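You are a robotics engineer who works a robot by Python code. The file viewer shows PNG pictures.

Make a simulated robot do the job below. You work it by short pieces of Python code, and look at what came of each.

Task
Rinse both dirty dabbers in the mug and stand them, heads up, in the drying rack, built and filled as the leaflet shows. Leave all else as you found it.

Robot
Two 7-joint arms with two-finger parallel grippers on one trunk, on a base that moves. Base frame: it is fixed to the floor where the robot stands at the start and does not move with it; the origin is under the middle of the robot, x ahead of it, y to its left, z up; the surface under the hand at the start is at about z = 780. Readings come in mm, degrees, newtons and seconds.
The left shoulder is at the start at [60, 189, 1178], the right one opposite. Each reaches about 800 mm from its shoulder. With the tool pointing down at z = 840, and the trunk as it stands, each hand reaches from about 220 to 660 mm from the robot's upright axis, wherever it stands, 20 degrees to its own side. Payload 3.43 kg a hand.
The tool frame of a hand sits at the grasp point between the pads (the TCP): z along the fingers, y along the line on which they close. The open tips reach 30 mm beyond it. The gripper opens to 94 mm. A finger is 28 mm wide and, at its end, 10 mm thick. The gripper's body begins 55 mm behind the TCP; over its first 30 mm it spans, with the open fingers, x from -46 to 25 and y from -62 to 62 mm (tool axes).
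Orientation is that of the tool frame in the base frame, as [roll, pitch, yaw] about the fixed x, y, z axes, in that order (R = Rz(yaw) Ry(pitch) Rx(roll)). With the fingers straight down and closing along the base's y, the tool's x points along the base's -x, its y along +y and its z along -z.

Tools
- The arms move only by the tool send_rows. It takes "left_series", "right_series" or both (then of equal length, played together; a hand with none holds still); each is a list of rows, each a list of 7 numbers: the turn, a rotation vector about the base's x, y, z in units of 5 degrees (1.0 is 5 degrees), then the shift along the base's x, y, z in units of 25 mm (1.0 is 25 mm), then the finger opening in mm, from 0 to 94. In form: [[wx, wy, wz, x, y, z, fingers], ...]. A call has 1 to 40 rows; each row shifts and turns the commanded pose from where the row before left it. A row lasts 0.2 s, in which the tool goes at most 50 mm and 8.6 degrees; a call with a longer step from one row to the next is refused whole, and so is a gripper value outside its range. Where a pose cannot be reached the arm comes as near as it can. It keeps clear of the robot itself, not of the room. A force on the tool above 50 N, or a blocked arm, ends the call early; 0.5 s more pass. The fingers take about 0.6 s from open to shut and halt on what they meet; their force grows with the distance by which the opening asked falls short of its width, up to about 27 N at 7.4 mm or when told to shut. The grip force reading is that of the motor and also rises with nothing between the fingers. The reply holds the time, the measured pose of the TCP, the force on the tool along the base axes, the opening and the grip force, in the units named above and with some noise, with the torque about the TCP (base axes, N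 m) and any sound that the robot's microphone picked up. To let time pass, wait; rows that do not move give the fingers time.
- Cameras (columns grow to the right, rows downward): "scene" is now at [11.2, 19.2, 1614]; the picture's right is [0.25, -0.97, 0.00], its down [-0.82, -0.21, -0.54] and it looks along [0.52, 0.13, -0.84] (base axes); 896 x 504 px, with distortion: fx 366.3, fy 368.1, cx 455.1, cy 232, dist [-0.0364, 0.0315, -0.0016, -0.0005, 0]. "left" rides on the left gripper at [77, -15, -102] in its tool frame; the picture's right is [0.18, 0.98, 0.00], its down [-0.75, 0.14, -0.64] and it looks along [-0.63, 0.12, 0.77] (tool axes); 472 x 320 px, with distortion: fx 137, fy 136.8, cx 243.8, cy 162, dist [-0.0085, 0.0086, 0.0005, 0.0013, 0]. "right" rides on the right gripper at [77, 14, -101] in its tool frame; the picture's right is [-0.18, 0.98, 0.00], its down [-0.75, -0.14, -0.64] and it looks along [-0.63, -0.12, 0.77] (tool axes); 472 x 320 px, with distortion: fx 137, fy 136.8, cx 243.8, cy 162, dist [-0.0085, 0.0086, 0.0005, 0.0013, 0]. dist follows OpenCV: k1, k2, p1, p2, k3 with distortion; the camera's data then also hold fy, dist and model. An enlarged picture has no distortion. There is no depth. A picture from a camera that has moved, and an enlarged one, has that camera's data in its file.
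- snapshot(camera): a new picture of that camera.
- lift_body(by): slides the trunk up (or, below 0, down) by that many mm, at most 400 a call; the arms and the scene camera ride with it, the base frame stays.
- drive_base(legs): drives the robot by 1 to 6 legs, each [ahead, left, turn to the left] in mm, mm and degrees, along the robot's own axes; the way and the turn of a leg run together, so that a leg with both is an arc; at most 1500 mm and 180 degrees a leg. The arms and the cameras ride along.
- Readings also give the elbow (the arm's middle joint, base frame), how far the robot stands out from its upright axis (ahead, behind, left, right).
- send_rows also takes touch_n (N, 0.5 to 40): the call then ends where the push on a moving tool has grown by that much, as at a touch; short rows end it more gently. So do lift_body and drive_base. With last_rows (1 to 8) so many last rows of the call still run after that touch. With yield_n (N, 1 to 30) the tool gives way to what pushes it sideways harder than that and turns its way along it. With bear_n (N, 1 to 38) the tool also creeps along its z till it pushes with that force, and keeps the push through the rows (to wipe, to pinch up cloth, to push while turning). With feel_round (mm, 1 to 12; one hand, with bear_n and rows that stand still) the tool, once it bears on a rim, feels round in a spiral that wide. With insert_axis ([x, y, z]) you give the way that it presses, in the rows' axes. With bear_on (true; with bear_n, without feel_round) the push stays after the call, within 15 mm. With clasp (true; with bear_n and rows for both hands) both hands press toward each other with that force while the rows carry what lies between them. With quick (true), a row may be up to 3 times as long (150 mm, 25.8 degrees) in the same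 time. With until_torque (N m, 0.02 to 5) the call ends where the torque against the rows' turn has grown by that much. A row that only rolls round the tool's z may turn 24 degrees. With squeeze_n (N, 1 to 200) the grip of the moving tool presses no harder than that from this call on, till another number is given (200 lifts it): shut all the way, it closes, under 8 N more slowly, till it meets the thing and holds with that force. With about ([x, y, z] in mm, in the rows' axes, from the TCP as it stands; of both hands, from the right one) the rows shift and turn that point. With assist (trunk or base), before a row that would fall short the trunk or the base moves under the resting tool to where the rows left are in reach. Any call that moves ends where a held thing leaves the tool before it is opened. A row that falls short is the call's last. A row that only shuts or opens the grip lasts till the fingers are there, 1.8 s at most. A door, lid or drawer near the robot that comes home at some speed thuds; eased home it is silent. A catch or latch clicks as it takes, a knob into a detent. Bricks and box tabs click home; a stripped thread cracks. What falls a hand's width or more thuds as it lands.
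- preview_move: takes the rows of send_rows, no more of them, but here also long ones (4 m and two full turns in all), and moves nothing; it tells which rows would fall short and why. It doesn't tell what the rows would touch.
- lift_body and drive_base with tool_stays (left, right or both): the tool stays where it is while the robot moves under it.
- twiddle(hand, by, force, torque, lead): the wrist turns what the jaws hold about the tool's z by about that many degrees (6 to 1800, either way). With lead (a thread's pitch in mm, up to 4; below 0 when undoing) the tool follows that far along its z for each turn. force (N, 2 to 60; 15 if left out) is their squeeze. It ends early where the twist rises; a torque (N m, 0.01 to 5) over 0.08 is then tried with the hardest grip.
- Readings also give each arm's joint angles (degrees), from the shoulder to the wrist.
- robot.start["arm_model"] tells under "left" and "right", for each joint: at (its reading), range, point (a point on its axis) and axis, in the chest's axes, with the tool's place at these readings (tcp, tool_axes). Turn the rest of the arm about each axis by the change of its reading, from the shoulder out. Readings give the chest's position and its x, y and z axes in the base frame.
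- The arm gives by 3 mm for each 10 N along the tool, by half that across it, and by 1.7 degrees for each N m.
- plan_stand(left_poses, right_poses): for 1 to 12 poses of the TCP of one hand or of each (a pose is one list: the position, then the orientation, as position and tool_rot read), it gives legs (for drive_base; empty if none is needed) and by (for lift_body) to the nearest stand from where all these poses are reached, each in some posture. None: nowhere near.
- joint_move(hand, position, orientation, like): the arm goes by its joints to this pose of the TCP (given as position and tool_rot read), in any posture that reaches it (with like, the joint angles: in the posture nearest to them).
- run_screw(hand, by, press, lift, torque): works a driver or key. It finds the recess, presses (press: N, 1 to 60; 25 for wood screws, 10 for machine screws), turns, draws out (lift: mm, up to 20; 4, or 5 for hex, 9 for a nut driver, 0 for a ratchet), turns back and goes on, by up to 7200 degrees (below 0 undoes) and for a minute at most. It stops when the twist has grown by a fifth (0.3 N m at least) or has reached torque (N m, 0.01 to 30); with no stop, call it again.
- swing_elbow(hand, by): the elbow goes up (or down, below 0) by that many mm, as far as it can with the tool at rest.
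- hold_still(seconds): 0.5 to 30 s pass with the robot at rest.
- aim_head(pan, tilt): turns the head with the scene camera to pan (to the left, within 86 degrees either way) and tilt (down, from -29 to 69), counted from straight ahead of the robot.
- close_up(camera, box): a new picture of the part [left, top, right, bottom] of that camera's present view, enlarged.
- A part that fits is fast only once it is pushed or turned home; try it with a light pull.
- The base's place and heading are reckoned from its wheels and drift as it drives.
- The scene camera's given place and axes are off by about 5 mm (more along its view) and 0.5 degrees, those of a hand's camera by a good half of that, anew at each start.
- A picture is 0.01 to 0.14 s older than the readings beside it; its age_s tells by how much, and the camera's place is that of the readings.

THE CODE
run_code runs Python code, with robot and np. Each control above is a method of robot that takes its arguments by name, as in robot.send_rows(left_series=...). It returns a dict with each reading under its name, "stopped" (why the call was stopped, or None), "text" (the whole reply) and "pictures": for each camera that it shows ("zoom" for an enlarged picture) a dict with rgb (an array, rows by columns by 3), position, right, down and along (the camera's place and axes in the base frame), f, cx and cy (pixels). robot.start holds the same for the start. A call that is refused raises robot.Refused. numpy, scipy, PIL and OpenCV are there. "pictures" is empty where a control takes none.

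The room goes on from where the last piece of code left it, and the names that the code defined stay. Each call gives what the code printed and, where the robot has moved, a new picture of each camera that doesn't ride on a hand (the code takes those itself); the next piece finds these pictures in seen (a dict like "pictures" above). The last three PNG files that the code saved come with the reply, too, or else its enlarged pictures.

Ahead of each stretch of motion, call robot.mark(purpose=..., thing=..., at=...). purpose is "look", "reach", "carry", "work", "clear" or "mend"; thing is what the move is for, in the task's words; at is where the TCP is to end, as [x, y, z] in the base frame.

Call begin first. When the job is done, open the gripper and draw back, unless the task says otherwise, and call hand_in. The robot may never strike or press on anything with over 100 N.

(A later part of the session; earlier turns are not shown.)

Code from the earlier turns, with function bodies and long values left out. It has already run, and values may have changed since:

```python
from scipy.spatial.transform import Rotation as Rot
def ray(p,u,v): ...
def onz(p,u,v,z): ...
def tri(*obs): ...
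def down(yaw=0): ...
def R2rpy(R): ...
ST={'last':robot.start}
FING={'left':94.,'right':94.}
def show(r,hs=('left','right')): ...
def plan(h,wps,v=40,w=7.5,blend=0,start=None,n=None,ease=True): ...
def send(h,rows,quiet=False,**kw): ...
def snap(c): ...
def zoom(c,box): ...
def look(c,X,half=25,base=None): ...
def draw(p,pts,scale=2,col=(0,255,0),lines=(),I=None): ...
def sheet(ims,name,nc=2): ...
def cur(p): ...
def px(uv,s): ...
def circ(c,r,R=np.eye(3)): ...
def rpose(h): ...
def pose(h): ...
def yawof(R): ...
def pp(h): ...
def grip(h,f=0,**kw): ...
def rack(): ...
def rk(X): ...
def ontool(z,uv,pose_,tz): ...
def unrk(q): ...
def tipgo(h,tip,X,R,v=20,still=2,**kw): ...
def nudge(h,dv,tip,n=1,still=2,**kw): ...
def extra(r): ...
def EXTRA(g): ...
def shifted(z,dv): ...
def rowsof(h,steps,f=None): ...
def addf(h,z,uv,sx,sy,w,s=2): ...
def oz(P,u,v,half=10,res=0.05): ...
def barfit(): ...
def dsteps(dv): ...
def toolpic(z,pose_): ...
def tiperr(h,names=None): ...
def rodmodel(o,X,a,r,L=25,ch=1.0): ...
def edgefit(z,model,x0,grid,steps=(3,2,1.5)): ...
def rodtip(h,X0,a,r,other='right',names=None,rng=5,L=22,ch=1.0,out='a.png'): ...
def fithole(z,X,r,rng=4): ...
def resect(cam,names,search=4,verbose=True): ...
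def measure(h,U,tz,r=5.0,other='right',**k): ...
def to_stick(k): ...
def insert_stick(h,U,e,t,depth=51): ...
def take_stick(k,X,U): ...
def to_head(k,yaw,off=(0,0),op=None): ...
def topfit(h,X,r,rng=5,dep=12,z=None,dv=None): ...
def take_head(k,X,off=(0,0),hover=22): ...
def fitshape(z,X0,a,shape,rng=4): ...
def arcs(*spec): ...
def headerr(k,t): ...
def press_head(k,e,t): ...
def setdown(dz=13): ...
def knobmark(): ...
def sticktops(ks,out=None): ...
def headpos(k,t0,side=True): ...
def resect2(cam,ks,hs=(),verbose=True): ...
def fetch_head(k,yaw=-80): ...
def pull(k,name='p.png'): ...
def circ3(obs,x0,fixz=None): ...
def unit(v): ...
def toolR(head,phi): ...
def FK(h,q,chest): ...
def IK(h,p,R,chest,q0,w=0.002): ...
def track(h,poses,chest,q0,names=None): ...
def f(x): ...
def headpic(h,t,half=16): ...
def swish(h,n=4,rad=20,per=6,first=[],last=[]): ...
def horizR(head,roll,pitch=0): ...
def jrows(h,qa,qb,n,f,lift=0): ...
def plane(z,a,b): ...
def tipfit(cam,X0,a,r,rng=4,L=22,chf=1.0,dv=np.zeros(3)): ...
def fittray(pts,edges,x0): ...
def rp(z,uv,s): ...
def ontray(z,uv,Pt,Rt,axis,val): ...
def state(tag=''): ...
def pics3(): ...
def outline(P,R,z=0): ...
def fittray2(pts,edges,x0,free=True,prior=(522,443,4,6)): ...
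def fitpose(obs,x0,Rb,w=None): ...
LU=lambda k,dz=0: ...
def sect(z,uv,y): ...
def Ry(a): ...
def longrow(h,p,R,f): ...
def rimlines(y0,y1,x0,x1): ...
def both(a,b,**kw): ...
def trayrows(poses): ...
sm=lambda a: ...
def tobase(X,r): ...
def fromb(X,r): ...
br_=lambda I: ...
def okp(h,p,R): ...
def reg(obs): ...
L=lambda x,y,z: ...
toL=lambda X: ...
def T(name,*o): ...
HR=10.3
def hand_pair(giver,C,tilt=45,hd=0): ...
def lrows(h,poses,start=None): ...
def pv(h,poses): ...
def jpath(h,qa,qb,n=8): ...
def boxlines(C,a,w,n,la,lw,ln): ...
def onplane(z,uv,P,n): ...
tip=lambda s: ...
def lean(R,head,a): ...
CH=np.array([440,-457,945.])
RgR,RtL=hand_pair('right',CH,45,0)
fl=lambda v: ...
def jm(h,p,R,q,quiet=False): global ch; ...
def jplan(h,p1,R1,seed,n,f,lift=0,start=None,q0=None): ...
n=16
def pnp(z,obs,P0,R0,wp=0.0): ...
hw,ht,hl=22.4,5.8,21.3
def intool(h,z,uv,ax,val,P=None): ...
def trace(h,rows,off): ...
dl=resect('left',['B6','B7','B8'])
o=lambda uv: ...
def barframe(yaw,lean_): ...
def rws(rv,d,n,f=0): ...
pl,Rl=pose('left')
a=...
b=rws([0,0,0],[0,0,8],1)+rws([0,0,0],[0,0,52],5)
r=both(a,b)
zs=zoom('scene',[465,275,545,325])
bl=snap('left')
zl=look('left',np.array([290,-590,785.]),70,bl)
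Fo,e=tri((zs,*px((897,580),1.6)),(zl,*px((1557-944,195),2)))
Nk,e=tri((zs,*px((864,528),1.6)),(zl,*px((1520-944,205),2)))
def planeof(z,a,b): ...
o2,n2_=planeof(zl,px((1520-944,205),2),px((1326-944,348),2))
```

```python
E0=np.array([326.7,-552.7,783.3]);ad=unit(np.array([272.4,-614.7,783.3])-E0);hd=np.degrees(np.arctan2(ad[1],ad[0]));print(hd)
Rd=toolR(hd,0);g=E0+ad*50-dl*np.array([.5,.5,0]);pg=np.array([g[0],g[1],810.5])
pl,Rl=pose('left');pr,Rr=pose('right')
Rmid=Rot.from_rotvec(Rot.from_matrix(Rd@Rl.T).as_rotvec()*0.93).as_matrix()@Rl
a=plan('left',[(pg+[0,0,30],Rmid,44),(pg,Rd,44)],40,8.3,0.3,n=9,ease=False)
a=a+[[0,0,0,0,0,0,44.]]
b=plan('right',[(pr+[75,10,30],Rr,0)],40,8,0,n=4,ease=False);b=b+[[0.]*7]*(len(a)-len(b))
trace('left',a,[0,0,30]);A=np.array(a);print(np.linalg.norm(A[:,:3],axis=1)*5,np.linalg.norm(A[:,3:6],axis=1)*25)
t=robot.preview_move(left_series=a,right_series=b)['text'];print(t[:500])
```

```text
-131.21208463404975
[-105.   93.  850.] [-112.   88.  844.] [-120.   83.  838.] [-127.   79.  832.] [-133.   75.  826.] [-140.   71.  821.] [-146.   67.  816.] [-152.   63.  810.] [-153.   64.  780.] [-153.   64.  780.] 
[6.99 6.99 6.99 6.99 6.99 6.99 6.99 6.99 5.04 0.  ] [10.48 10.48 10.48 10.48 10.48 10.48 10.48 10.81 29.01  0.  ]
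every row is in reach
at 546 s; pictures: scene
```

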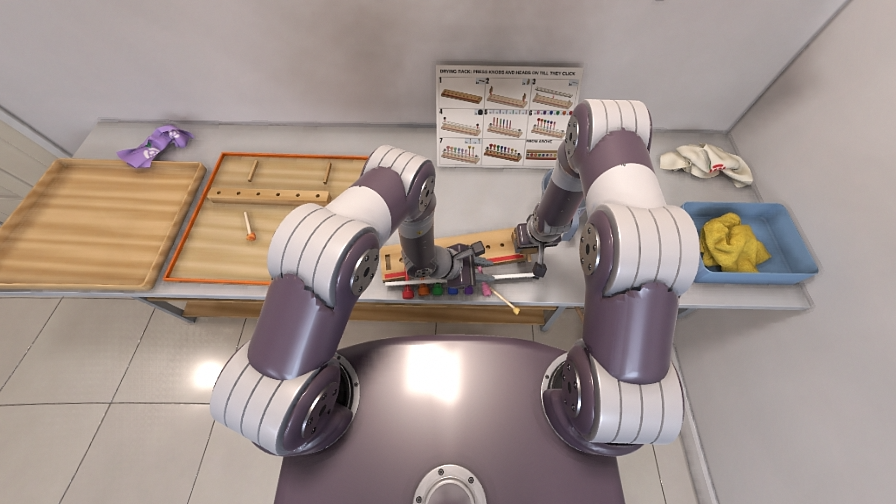

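```python
a=plan('left',[(pg+[0,0,46],Rd,44)],40,8.3,0,n=8,ease=False)+rws([0,0,0],[0,0,-35],1,44)+rws([0,0,0],[0,0,-11],1,36)+[[0,0,0,0,0,0,30.]]
b=plan('right',[(pr+[75,10,30],Rr,0)],40,8,0,n=4,ease=False);b=b+[[0.]*7]*(len(a)-len(b))
robot.mark(purpose='mend',thing='small dabber',at=fl(pg))
r=both(a,b);ch=np.array(r['chest position'])
p,R=pose('left');zl=look('left',p+R[:,2]*27,50);draw(zl,[],2).save('a.png')
```

```text
t 550.4 stopped: None
  left [293.3, -591.5, 809.8] [-179.8, -0.1, -131.5] F [0.1, -0.2, 0.7] T [0.03, -0.01, 0.02] w 29.6 g 0.0 J [-50.0, 91.2, -11.5, 85.0, 0.1, 15.1, 97.5]
  right [473.8, -634.9, 928.4] [-180.0, 13.7, -174.2] F [-0.1, -0.2, 0.0] T [0.01, -0.02, 0.0] w 45.2 g 12.8 J [-0.2, 69.7, -9.4, 105.0, -124.9, -1.4, 120.2]
  > left joints allow a turn about the tool's z of: [270.0, -70.0]
  > right joints allow a turn about the tool's z of: [20.0, -330.0]
at 550 s; pictures: scene, a.png
```

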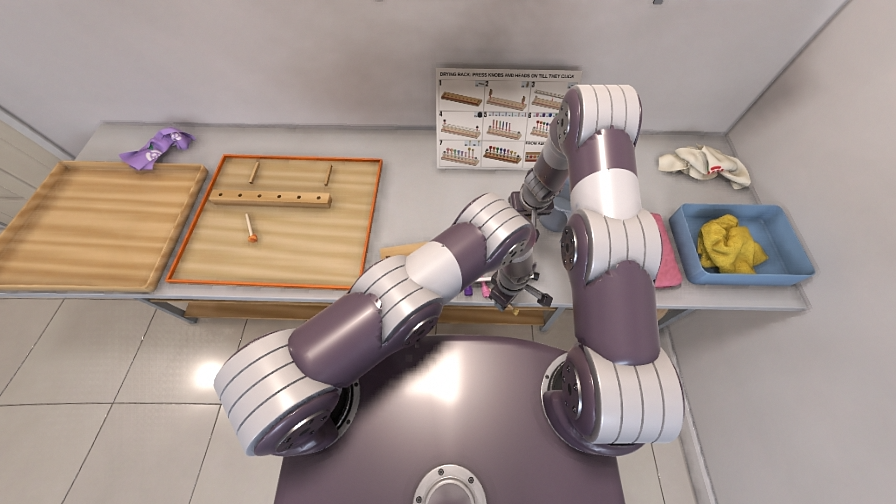

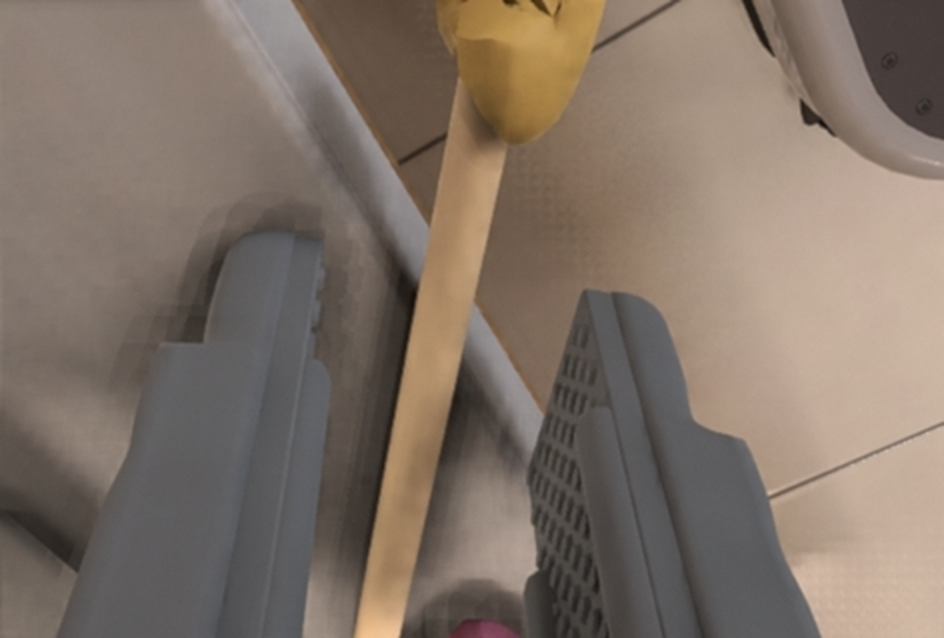

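```python
r=grip('left',0,squeeze_n=20)
if r['left_width']>3:
    r=send('left',rowsof('left',[([-2,-3,8],1),([0,0,45],2)]))
p,R=pose('left');zl=look('left',p+R@np.array([5,0,27]),70);zs=look('scene',p+R@np.array([5,0,27]),70);draw(zl,[],2).save('a.png');draw(zs,[],1.3).save('b.png')
```

```text
t 552.1 stopped: None
  left [293.6, -591.0, 810.2] [-179.9, -0.5, -131.5] F [0.4, -0.3, 0.2] T [-0.02, -0.02, -0.03] w 5.5 g 16.4 J [-49.7, 91.1, -11.4, 85.0, 1.6, 15.1, 95.9]
  > left joints allow a turn about the tool's z of: [270.0, -70.0]
t 553.3 stopped: None
  left [292.5, -595.9, 864.3] [-179.9, -0.5, -131.5] F [0.2, -0.2, -0.2] T [0.01, 0.03, 0.02] w 5.3 g 17.4 J [-50.2, 82.0, -11.1, 92.5, 1.4, 16.4, 96.5]
  > left joints allow a turn about the tool's z of: [270.0, -70.0]
at 553 s; pictures: scene, a.png, b.png
```

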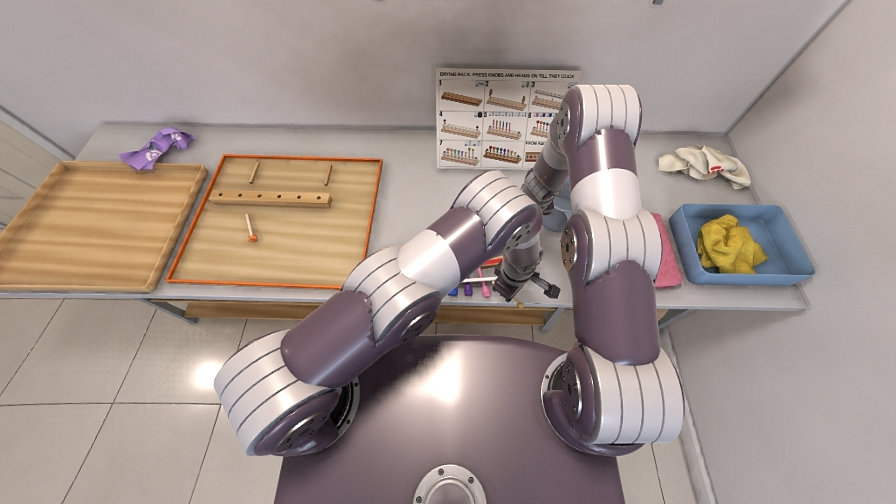

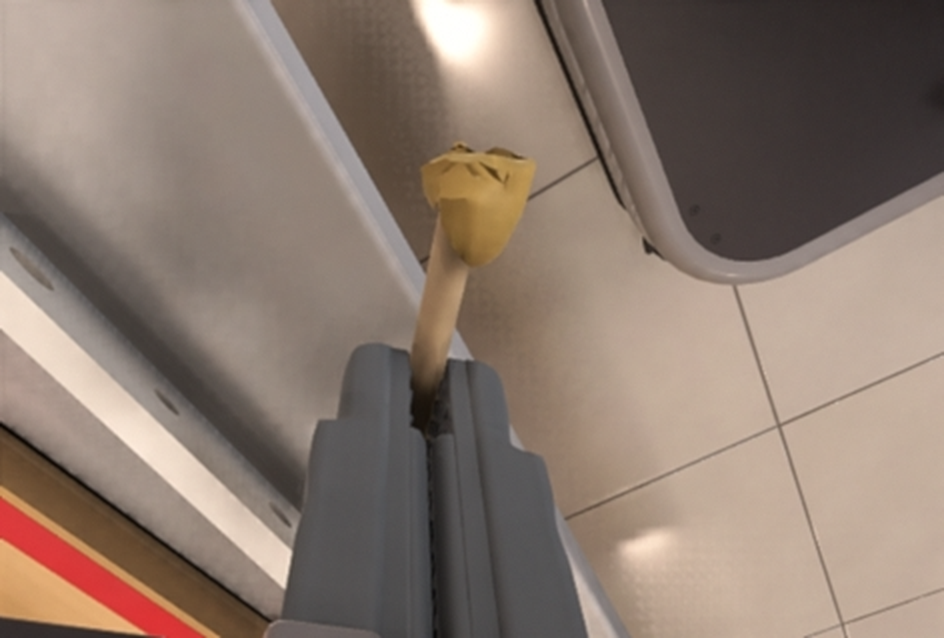

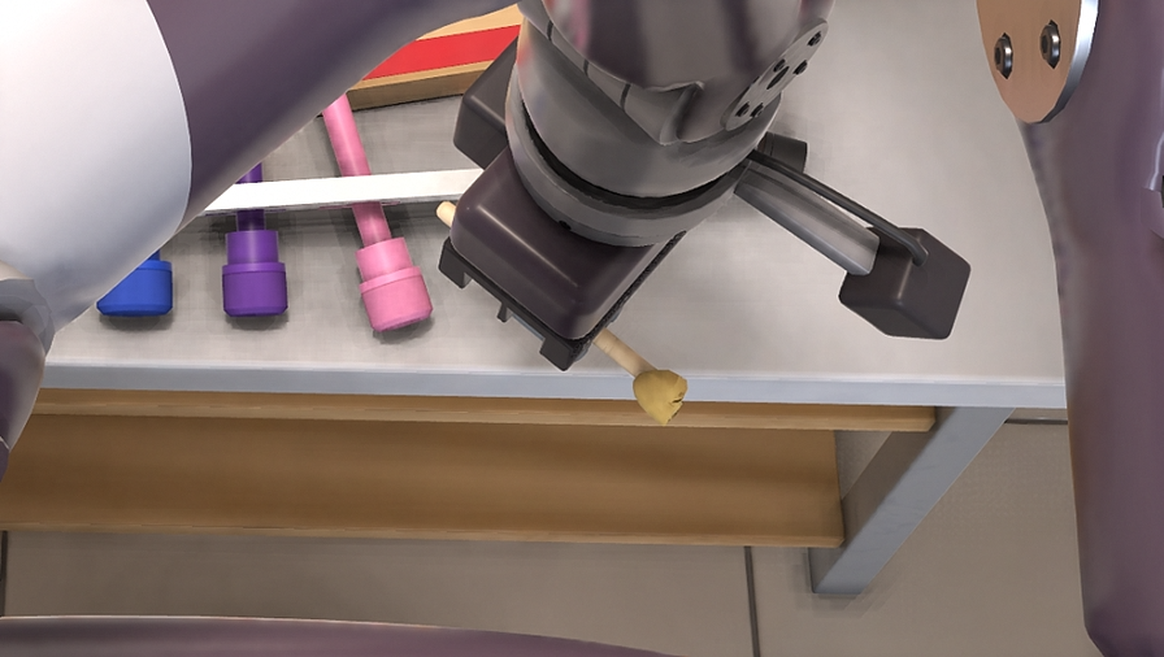

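```python
Rq=toolR(-100,0);pq=np.array([555,-420,811.0])
wl=[(np.array([350,-520,890.]),toolR(-122,0),0),(np.array([530,-430,880.]),Rq,0),(pq+[0,0,8],Rq,0)]
a=plan('left',wl,40,7,0.7)
t=robot.preview_move(left_series=a)['text'];print(t[:300])
if 'every row' in t:
    robot.mark(purpose='mend',thing='small dabber',at=fl(pq))
    r=send('left',a)
    r=send('left',rowsof('left',[([0,0,-7],2)]),touch_n=2)
    p,R=pose('left');zl=look('left',p+R@np.array([5,0,27]),70);draw(zl,[],2).save('a.png')
```

```text
left hand would fall short: row 10, 11 (row 10: joint 6 at its end (1 is at the shoulder); short by 25.0 mm and 0.0 degrees; the last pose is in reach with the trunk moved by -100.0 mm; with assist the robot looks for a place from which the rows are in reach)
at 553 s; pictures: scene
```

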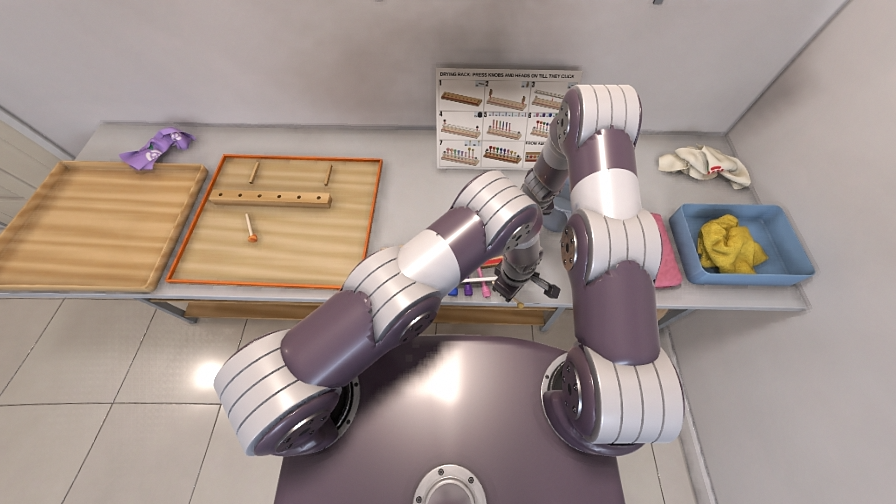

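```python
Rq=toolR(-92,0);pq=np.array([505,-355,811.0])
wl=[(np.array([350,-500,890.]),toolR(-122,0),0),(np.array([490,-365,875.]),Rq,0),(pq+[0,0,8],Rq,0)]
a=plan('left',wl,40,7,0.7)
t=robot.preview_move(left_series=a+rowsof('left',[([0,0,-8],1)]))['text'];print(t[:300])
if 'every row' in t:
    robot.mark(purpose='mend',thing='small dabber',at=fl(pq))
    r=send('left',a)
    r=send('left',rowsof('left',[([0,0,-7],2)]),touch_n=2);ch=np.array(r['chest position'])
    p,R=pose('left');zl=look('left',p+R@np.array([5,0,27]),70);draw(zl,[],2).save('a.png')
```

```text
every row is in reach
t 556.3 stopped: None
  left [503.6, -355.0, 820.6] [-180.0, 0.3, -91.9] F [0.3, -0.4, 0.0] T [0.01, -0.01, -0.04] w 5.4 g 17.7 J [-11.1, 98.5, -12.9, 60.5, -0.6, 33.8, 98.9]
  > left joints allow a turn about the tool's z of: [270.0, -70.0]
t 557.1 stopped: None
  left [505.3, -356.5, 813.2] [-180.0, 0.3, -92.0] F [0.2, 0.3, 0.0] T [0.0, -0.02, -0.03] w 5.4 g 16.8 J [-11.2, 100.1, -13.0, 58.4, -0.6, 34.3, 98.9]
  > left joints allow a turn about the tool's z of: [270.0, -70.0]
at 557 s; pictures: scene, a.png
```

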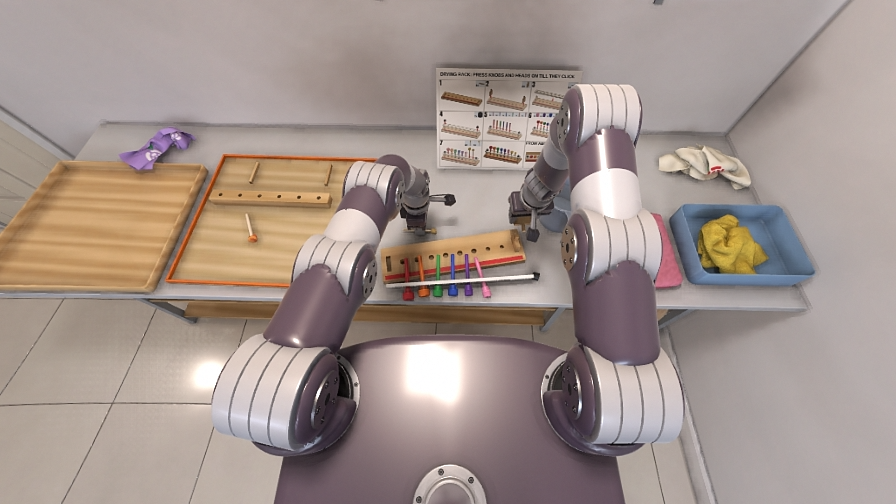

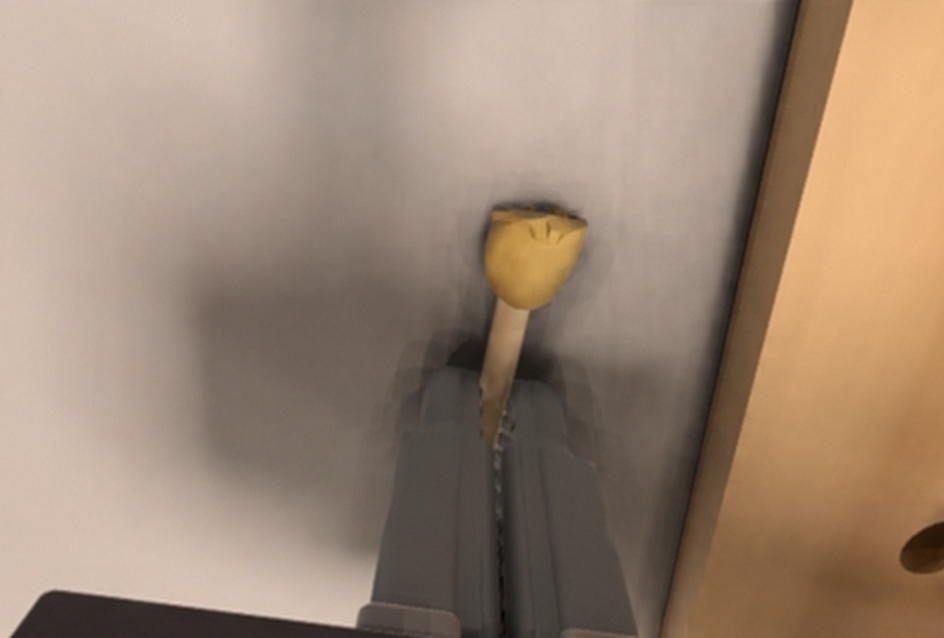

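```python
p,R=pose('left')
robot.mark(purpose='mend',thing='second post of the rack',at=fl(CH+RgR[:,0]*85))
up=p+[0,0,50]
a=[[0,0,0,0,0,-0.04,9.],[0,0,0,0,0,0,22.]]+rowsof('left',[([0,0,16],1),([0,0,35],1)],26)
qn=np.array(ST['last']['left_joint angles']);q0=IK('left',FK('left',qn,ch)[0]+[0,0,50],R,ch,qn)[0]
f0=FING['left'];FING['left']=26
a2=jplan('left',CH+RgR[:,0]*85,RtL,[2,60,0,95,69,49,-62],16,30,lift=15,start=(up,R),q0=q0);FING['left']=f0
print(robot.preview_move(left_series=a+a2)['text'][:300])
qg,e=IK('right',CH-RgR[:,2]*27,RgR,ch,np.array([-3,65,5,90,75,47,26.]));print(qg,e)
jpath('right',ST['last']['right_joint angles'],qg)
b=jplan('right',CH-RgR[:,2]*27,RgR,qg,22,0,lift=10);print(robot.preview_move(right_series=b)['text'][:300])
```

```text
left to [2.0, 62.0, 2.0, 96.0, 69.0, 49.0, -63.0] err 0.0 max step 14 7.6 min z 866
every row is in reach
[-3.39 66.67  5.78 89.62 75.76 46.68 25.09] 3.221732426922659e-06
   [ 472. -640.  930.] z [ 0.24  0.02 -0.97] cam [ 372. -635. 1009.] elb [ 320. -645. 1382.]
   [ 482. -657.  930.] z [ 0.27 -0.08 -0.96] cam [ 383. -625. 1005.] elb [ 321. -643. 1379.]
   [ 473. -674.  927.] z [ 0.22 -0.17 -0.96] cam [ 387. -617. 1002.] elb [ 322. -641. 1375.]
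   [ 449. -680.  922.] z [ 0.09 -0.21 -0.97] cam [ 386. -604. 1003.] elb [ 323. -639. 1372.]
   [ 418. -666.  917.] z [-0.07 -0.16 -0.98] cam [ 384. -584. 1009.] elb [ 323. -637. 1369.]
   [ 393. -631.  916.] z [-0.21 -0.   -0.98] cam [ 386. -557. 1020.] elb [ 323. -635. 1366.]
   [ 384. -579.  922.] z [-0.26  0.24 -0.94] cam [ 399. -528. 1038.] elb [ 324. -632. 1362.]
   [ 399. -522.  938.] z [-0.19  0.5  -0.85] cam [ 423. -505. 1062.] elb [ 324. -630. 1359.]
   [ 440. -476.  964.] z [-0.    0.71 -0.71] cam [ 454. -493. 1090.] elb [ 324. -628. 1356.]
right to [-3.0, 67.0, 6.0, 90.0, 76.0, 47.0, 25.0] err 0.0 max step 25 7.5 min z 925
right hand would fall short: row 2, 3, 4, 5, 6, 7, 8, 9, 11 (row 2: joint 5 at its end (1 is at the shoulder); short by 9.0 mm and 6.0 degrees; another posture of the arm reaches the last pose; with assist the robot looks for a place from which the rows are in reach)
at 557 s; pictures: scene
```

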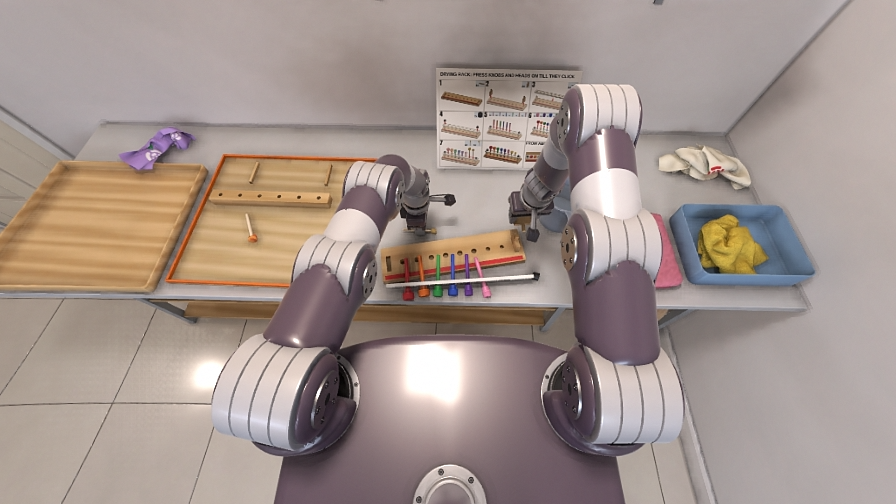

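```python
qn=np.array(ST['last']['right_joint angles'])
qm=np.array([-1,66,-2,100,15,9,10.]);Pm,Rm,_=FK('right',qm,ch);print(Pm,R2rpy(Rm));jpath('right',qn,qm,5)
send('left',a);FING['left']=26
jm('right',Pm,Rm,qm)
n=16
a2=jplan('left',CH+RgR[:,0]*85,RtL,[2,60,0,95,69,49,-62],n,30,lift=15);b=jplan('right',CH-RgR[:,2]*27,RgR,qg,n,0,lift=5)
t=robot.preview_move(left_series=a2,right_series=b)['text'];print(t[:400])
if 'every row' in t:
    r=both(a2,b);ch=np.array(r['chest position'])
    zr=look('right',CH+RgR[:,0]*15,55);zl=look('left',CH,50)
    sheet([draw(zr,[],2),draw(zl,[],2)],'a.png',2)
```

```text
[ 453.76 -630.05  927.4 ] [174.74   5.69 156.05]
   [ 472. -640.  930.] z [ 0.24  0.02 -0.97] cam [ 372. -635. 1009.] elb [ 320. -645. 1382.]
   [ 477. -645.  931.] z [ 0.26 -0.01 -0.97] cam [ 377. -629. 1009.] elb [ 320. -644. 1382.]
   [ 476. -651.  931.] z [ 0.25 -0.04 -0.97] cam [ 378. -624. 1010.] elb [ 320. -644. 1381.]
   [ 468. -652.  930.] z [ 0.21 -0.05 -0.98] cam [ 377. -616. 1012.] elb [ 320. -643. 1381.]
   [ 459. -645.  928.] z [ 0.16 -0.02 -0.99] cam [ 376. -605. 1016.] elb [ 320. -642. 1381.]
   [ 454. -630.  927.] z [ 0.13  0.04 -0.99] cam [ 376. -590. 1021.] elb [ 319. -641. 1381.]
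t 558.8 stopped: None
  left [506.7, -355.4, 863.4] [-180.0, 0.3, -92.0] F [-0.3, -0.8, -0.1] T [-0.01, 0.0, 0.01] w 26.7 g 0.0 J [-11.1, 89.9, -11.9, 68.9, -0.6, 32.9, 98.9]
  > left joints allow a turn about the tool's z of: [270.0, -70.0]
Traceback (most recent call last):
  File "code231", line 5, in <module>
    jm('right',Pm,Rm,qm)
    ~~^^^^^^^^^^^^^^^^^^
  File "code202", line 4, in jm
    r=upd(robot.joint_move(hand=h,position=fl(p),orientation=fl(R2rpy(R)),like=fl(q)))
          ~~~~~~~~~~~~~~~~^^^^^^^^^^^^^^^^^^^^^^^^^^^^^^^^^^^^^^^^^^^^^^^^^^^^^^^^^^^
Refused: it found no way there; nothing moved
at 559 s; pictures: scene
```

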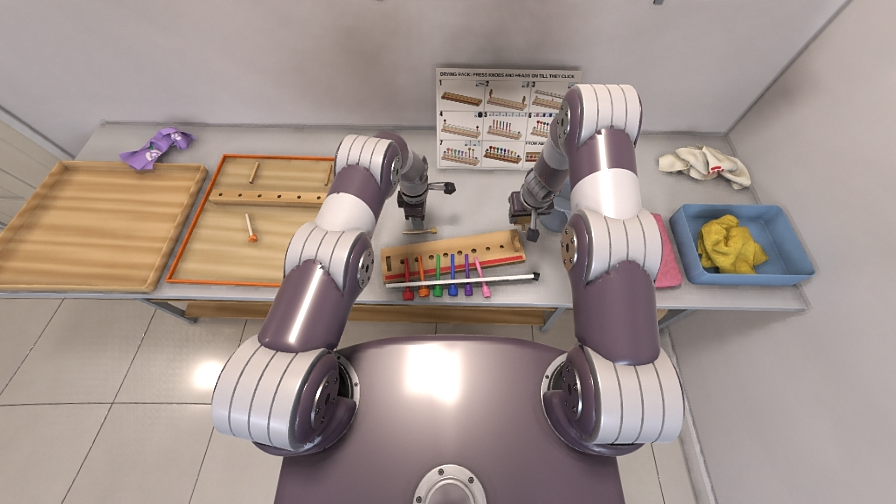

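```python
def jmulti(h,qs,ns,p1,R1,f,lift=0,start=None,q0=None):
    p,R=pose(h) if start is None else start
    qa=np.array(ST['last'][h+'_joint angles'] if q0 is None else q0,float);qb,e=IK(h,p1,R1,ch,np.array(qs[-1],float))
    Q=[qa]+[np.array(q,float) for q in qs[:-1]]+[qb];seq=[]
    for i,n in enumerate(ns):
        wt=np.ones(n)
        if i==0: wt[0]=.5
        if i==len(ns)-1: wt[-1]=.3;wt[-2]=.7
        seq+=[Q[i]+(Q[i+1]-Q[i])*a for a in np.cumsum(wt)/wt.sum()]
    P0,Q0,_=FK(h,qa,ch);rows=[];pp_,RR=p,R;zs_=[]
    for k,q in enumerate(seq):
        a=(k+1)/len(seq);P,Qr,_=FK(h,q,ch);P=P+(p-P0)*(1-a)+[0,0,lift*np.sin(np.pi*a)];Qr=Rot.from_rotvec(Rot.from_matrix(R@Q0.T).as_rotvec()*(1-a)).as_matrix()@Qr
        rows.append(fl(np.r_[np.degrees(Rot.from_matrix(Qr@RR.T).as_rotvec())/5,(P-pp_)/25,FING[h]+(f-FING[h])*a]));pp_,RR=P,Qr;zs_.append(P[2])
    A=np.array(rows);print(h,'to',np.round(qb).tolist(),'err %.1f'%e,'max step %.0f %.1f'%(np.linalg.norm(A[:,3:6],axis=1).max()*25,np.linalg.norm(A[:,:3],axis=1).max()*5),'min z %.0f'%min(zs_));return rows
a2=jplan('left',CH+RgR[:,0]*85,RtL,[2,60,0,95,69,49,-62],20,30,lift=15)
for q1,q2 in [([-1,69,-7,104,-80,-10,80],[-1,68,-4,102,0,-11,15]),([-1,69,-7,104,-70,-12,75],[-1,68,-4,102,15,-12,10])]:
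    b=jmulti('right',[q1,q2,qg],[3,4,13],CH-RgR[:,2]*27,RgR,0,lift=5)
    t=robot.preview_move(left_series=a2,right_series=b)['text'];print(t[:400]);trace('right',b,[0,0,30])
    if 'every row' in t: break
```

```text
left to [2.0, 62.0, 2.0, 96.0, 69.0, 49.0, -63.0] err 0.0 max step 11 6.0 min z 866
right to [-3.0, 67.0, 6.0, 90.0, 76.0, 47.0, 25.0] err 0.0 max step 23 8.3 min z 918
every row is in reach
[ 24.  -1. 899.] [ 26.  16. 900.] [ 36.  30. 903.] [ 49.  24. 907.] [ 58.  13. 910.] [ 64.  -1. 912.] [ 65. -17. 912.] [ 50. -16. 905.] [ 35. -11. 898.] [ 21.  -2. 893.] [  8.  11. 889.] [ -2.  28. 888.] [ -9.  46. 889.] [-13.  67. 892.] [-14.  89. 897.] [-11. 111. 905.] [ -5. 133. 915.] [  4. 153. 928.] [ 13. 166. 939.] [ 17. 172. 943.]
at 559 s; pictures: scene
```

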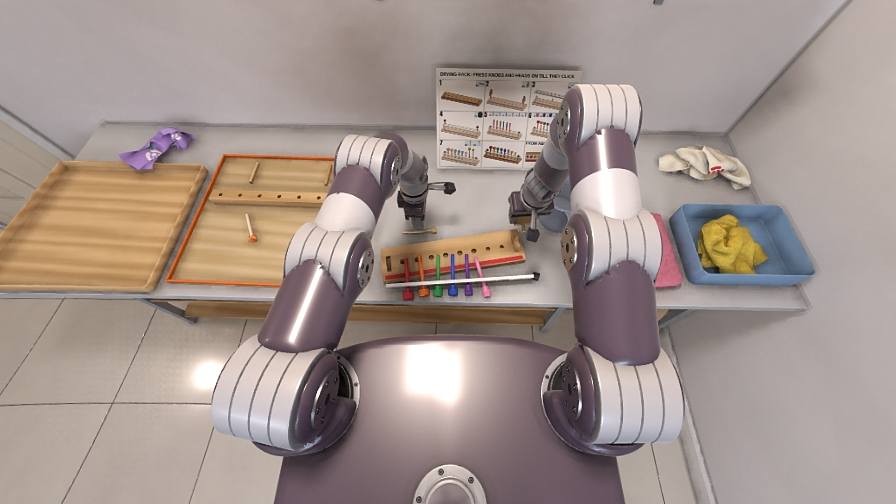

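```python
r=both(a2,b);ch=np.array(r['chest position'])
zr=look('right',CH+RgR[:,0]*15,55);zl=look('left',CH,50)
sheet([draw(zr,[],2),draw(zl,[],2)],'a.png',2)
```

```text
t 563.9 stopped: None
  left [440.8, -393.5, 1007.4] [-134.9, -0.3, 179.9] F [-0.1, 0.1, -1.1] T [-0.02, 0.0, 0.02] w 29.4 g 0.1 J [1.6, 61.5, 2.8, 94.8, 68.2, 49.5, -61.8]
  right [442.2, -479.6, 963.8] [-179.6, -45.6, 89.9] F [-0.3, 0.0, 0.5] T [0.04, 0.03, 0.03] w 45.2 g 13.0 J [-1.8, 67.7, 4.1, 90.5, 75.4, 47.5, 24.6]
  > left joints allow a turn about the tool's z of: [110.0, -230.0]
  > right joints allow a turn about the tool's z of: [140.0, -200.0]
at 564 s; pictures: scene, a.png
```

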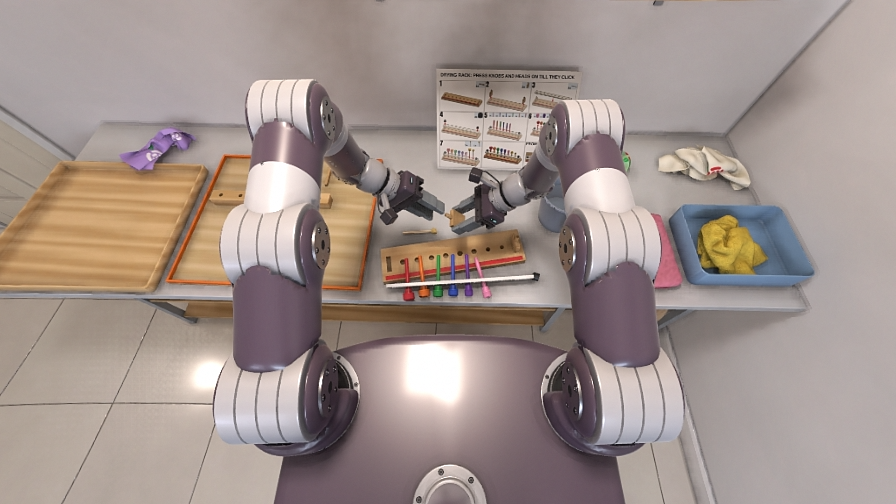

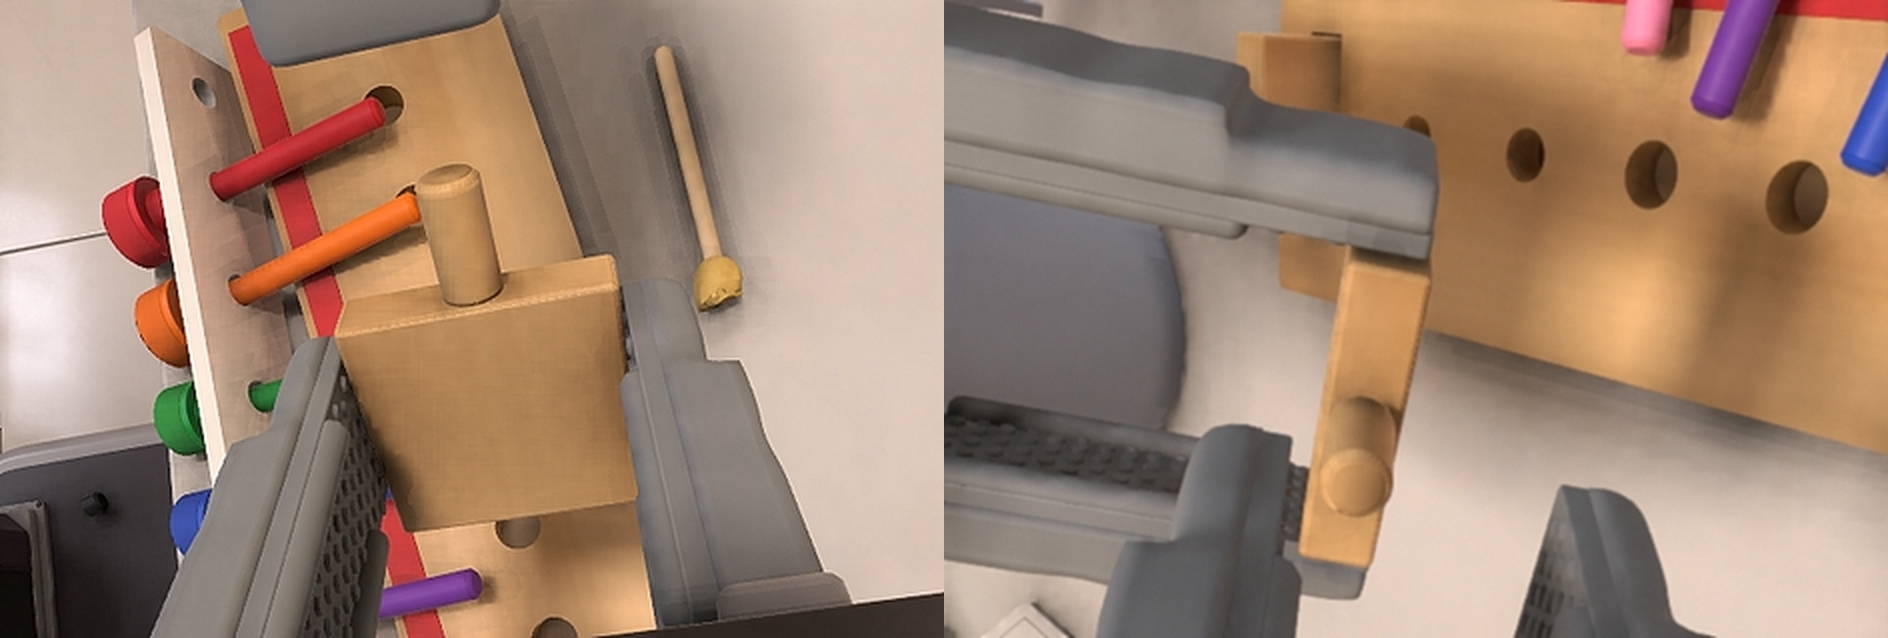

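```python
pl,Rl=pose('left');pr,Rr=pose('right')
og=[((hl,-hw,-ht),(338,338)),((hl,hw,-ht),(616,288)),((-hl,-hw,-ht),(404,531)),((-hl,hw,-ht),(637,499)),((hl,-hw,ht),(343,302)),((hl,hw,ht),(612,255)),((hl+20.3,0,0),(447,178))]
P1,Q1=pnp(zr,[(m,px(uv,2)) for m,uv in og],pr+Rr@np.array([0,0,27]),Rr)
print('in right',Rr.T@(P1-pr),np.degrees(Rot.from_matrix(Rr.T@Q1).as_rotvec()));print('in left via right',Rl.T@(P1-pl));print(Rl.T@Q1)
ot=[((hl,-hw,-ht),(1350,262)),((hl,-hw,ht),(1431,274)),((hl,hw,-ht),(1300,556)),((hl,hw,ht),(1374,567)),((hl+20.3,0,0),(1356,482))]
P2,Q2=pnp(zl,[(m,px(o(uv) if callable(o) else (uv[0]-944,uv[1]),2)) for m,uv in ot],P1,Q1,wp=0.5)
print('in left',Rl.T@(P2-pl));print(Rl.T@Q2)
X,e=tri((zr,*px((447,178),2)),(zl,*px((1356-944,482),2)));tp=Rl.T@(X-pl);print('peg end',tp,Rr.T@(X-pr),e)
d=Rl@np.array([(Rl.T@(P1-pl))[0],(Rl.T@(P2-pl))[1],tp[2]+41.6-26.2]);print(Rl.T@d)
if np.linalg.norm((Rl.T@d)[:2])<7 and 55<(Rl.T@d)[2]<70:
    r=send('left',rowsof('left',[(d*0.6,2),(d*0.4,3)],24),touch_n=4)
    zr=look('right',CH+RgR[:,0]*15,55);zl=look('left',CH,50)
    sheet([draw(zr,[],2),draw(zl,[],2)],'a.png',2)
```

```text
res 2.05
in right [-3.06 -0.57 27.02] [0.99 2.01 0.96]
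in left via right [-2.45 -4.02 91.91]
[[-0.01 -1.    0.02]
 [-0.04  0.02  1.  ]
 [-1.    0.01 -0.04]]
  res 1.54
in left [-2.49 -5.54 92.75]
[[ 0.04 -1.    0.  ]
 [-0.02 -0.    1.  ]
 [-1.   -0.04 -0.02]]
peg end [-1.95 -6.2  51.37] [37.5  -0.96 25.17] [1.1, 1.1]
[-2.45 -5.54 66.77]
t 567.0 stopped: None
  left [441.3, -447.0, 964.6] [-135.0, -0.2, 179.9] F [0.1, -0.2, 0.1] T [-0.01, 0.04, -0.02] w 23.5 g 0.0 J [-5.3, 67.8, 4.3, 88.9, 75.7, 46.6, -63.4]
  > left joints allow a turn about the tool's z of: [110.0, -230.0]
at 567 s; pictures: scene, a.png
```

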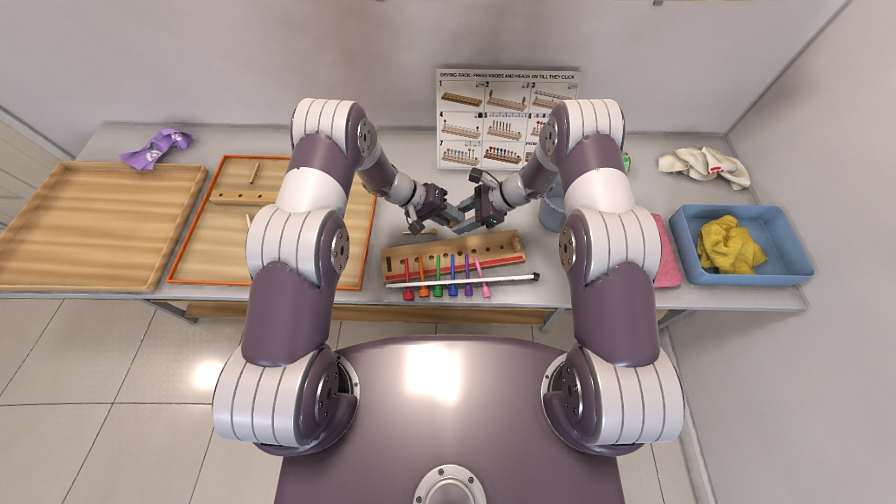

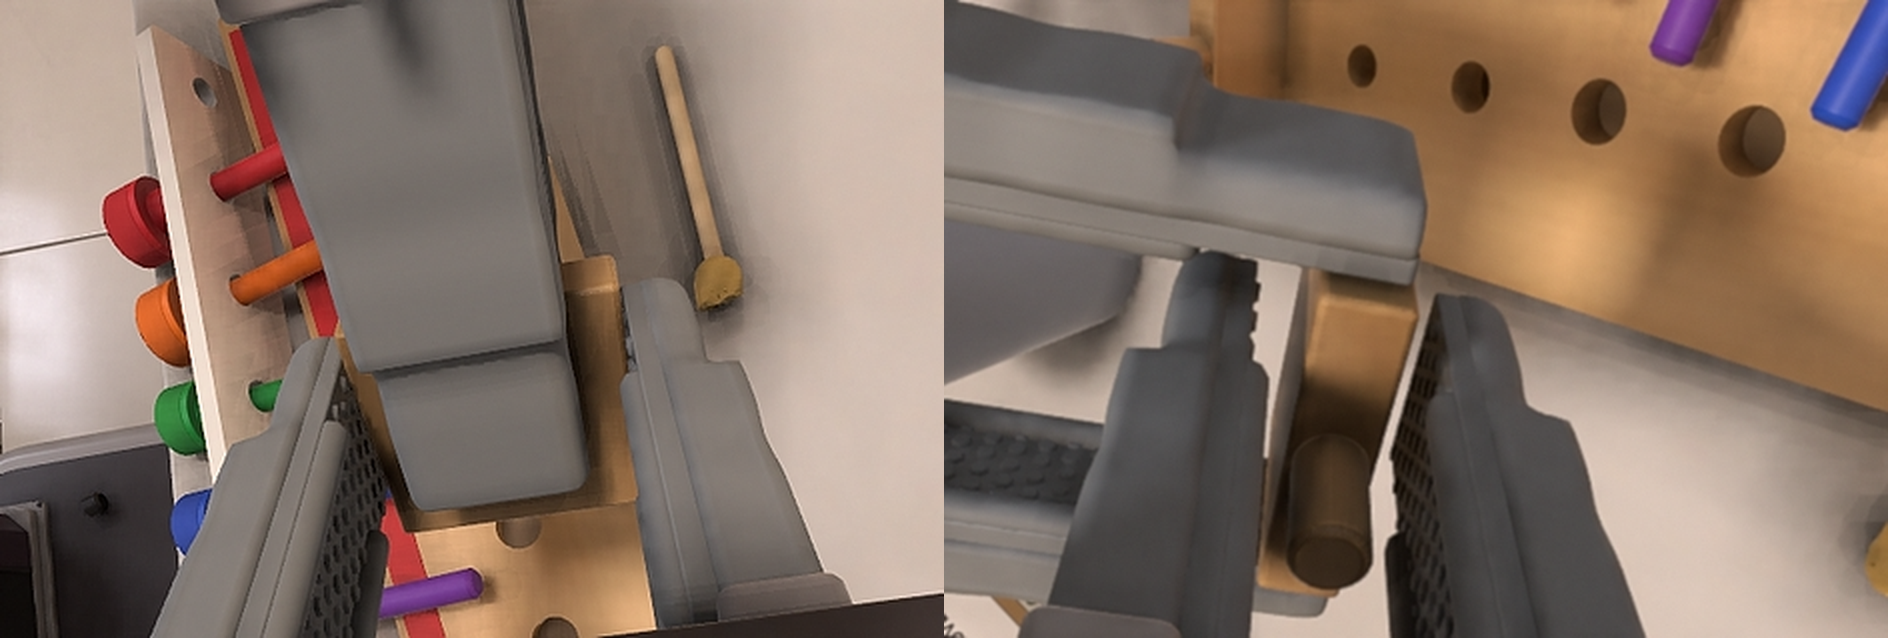

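```python
pl,Rl=pose('left')
ts=[intool('left',zl,px((uv[0]-944,uv[1]),2),0,21.8,(pl,Rl)) for uv in [(1311,307),(1416,322)]];print(ts)
dy=np.mean([t[1] for t in ts])
if abs(dy)>0.8: send('left',rowsof('left',[(Rl[:,1]*dy,1)]),quiet=True)
r=grip('left',0,squeeze_n=22);show(r,('right',))
if 9.5<r['left_width']<12.5:
    pr,Rr=pose('right')
    r=send('right',[[0,0,0,0,0,0,60.]]+rowsof('right',[(-Rr[:,2]*12,1),(-Rr[:,2]*33,2)],60))
    pl,Rl=pose('left');Pc=pl+Rl[:,2]*27
    zl=look('left',Pc,42);zr=look('right',Pc,38)
    sheet([draw(zr,[],2),draw(zl,[],2)],'a.png',2)
```

```text
[array([21.8 , -6.47,  3.09]), array([21.8 ,  5.66,  3.92])]
t 567.8 stopped: None
  left [442.9, -445.3, 964.9] [-135.3, -0.3, 179.9] F [0.5, 1.9, 1.3] T [0.06, -0.08, -0.01] w 11.0 g 21.0 J [-5.2, 67.7, 4.3, 89.0, 75.5, 46.5, -63.3]
  > left joints allow a turn about the tool's z of: [110.0, -230.0]
t 567.8 stopped: None
  right [441.7, -480.0, 963.5] [-179.3, -45.5, 89.9] F [-0.7, -1.6, -2.4] T [-0.12, 0.05, 0.02] w 45.2 g 12.6 J [-1.9, 67.7, 4.1, 90.5, 75.2, 47.3, 24.8]
  > left joints allow a turn about the tool's z of: [110.0, -230.0]
t 569.3 stopped: None
  right [442.0, -512.1, 995.3] [-179.4, -45.4, 89.4] F [0.2, 1.1, -0.6] T [0.02, -0.04, -0.02] w 60.2 g 0.2 J [2.5, 62.5, 3.9, 94.5, 70.6, 49.0, 26.1]
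  > right joints allow a turn about the tool's z of: [140.0, -200.0]
at 569 s; pictures: scene, a.png
```

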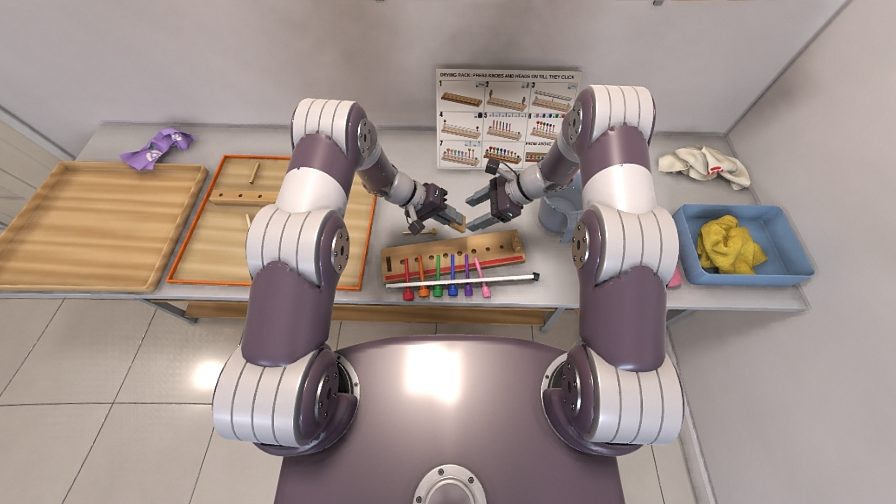

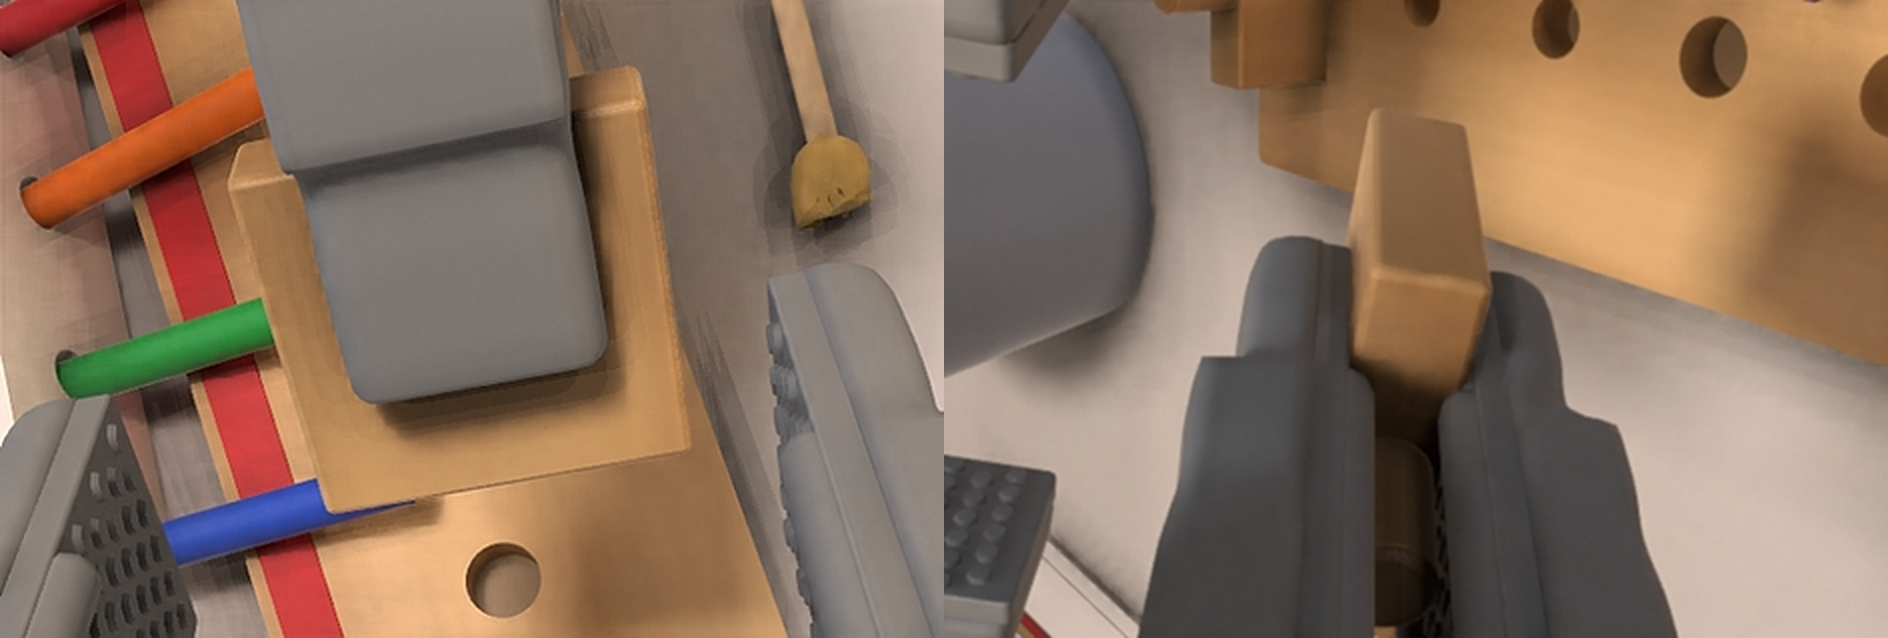

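```python
PL_=(pl,Rl)
cs=[intool('left',zr,px(uv,2),1,-5.4,PL_) for uv in [(228,184),(646,104),(328,514),(691,450)]];print(np.array(cs))
xo=np.mean([c[0] for c in cs]);zb=np.mean([c[2] for c in cs[2:]]);print(xo,zb,np.degrees(np.arctan2(cs[2][0]+cs[3][0]-cs[0][0]-cs[1][0],85)))
a=jplan('left',L(xo,355.8,800.2+zb+32),down(HR),[3,60,5,95,0,10,10],11,0,lift=18)+rowsof('left',[([0,0,-15],1),([0,0,-6],1)],0)
trace('left',a,[0,0,zb])
t=robot.preview_move(left_series=a)['text'];print(t[:300])
if 'every row' in t:
    robot.mark(purpose='mend',thing='second post of the rack',at=fl(L(0,355.8,835)))
    r=send('left',a);ch=np.array(r['chest position'])
    S=L(0,356,806);zl=look('left',S,40);zr=look('right',S,36)
    sheet([draw(zr,[],2),draw(zl,[],2)],'a.png',2)
```

```text
[[ 21.31  -5.4    4.89]
 [-23.89  -5.4    5.1 ]
 [ 21.32  -5.4   47.64]
 [-23.77  -5.4   47.25]]
-1.2568590794316368 47.44788827348543 0.08799065574730593
left to [-1.0, 66.0, 10.0, 97.0, 0.0, 6.0, 11.0] err 0.0 max step 29 7.8 min z 880
[  5. 161. 921.] [ -9. 189. 907.] [-19. 219. 895.] [-25. 247. 885.] [-27. 274. 875.] [-26. 299. 866.] [-23. 320. 858.] [-16. 336. 849.] [ -9. 349. 840.] [ -4. 354. 835.] [ -1. 356. 832.] [ -1. 356. 817.] [ -1. 356. 811.] 
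every row is in reach
t 572.3 stopped: None
  left [389.7, -273.8, 860.6] [-179.5, 0.0, -169.8] F [-0.8, -0.1, 0.6] T [0.02, 0.0, 0.0] w 10.9 g 20.0 J [-1.6, 71.7, 4.8, 97.8, 4.7, 5.4, 6.4]
  > left joints allow a turn about the tool's z of: [180.0, -170.0]
at 572 s; pictures: scene, a.png
```

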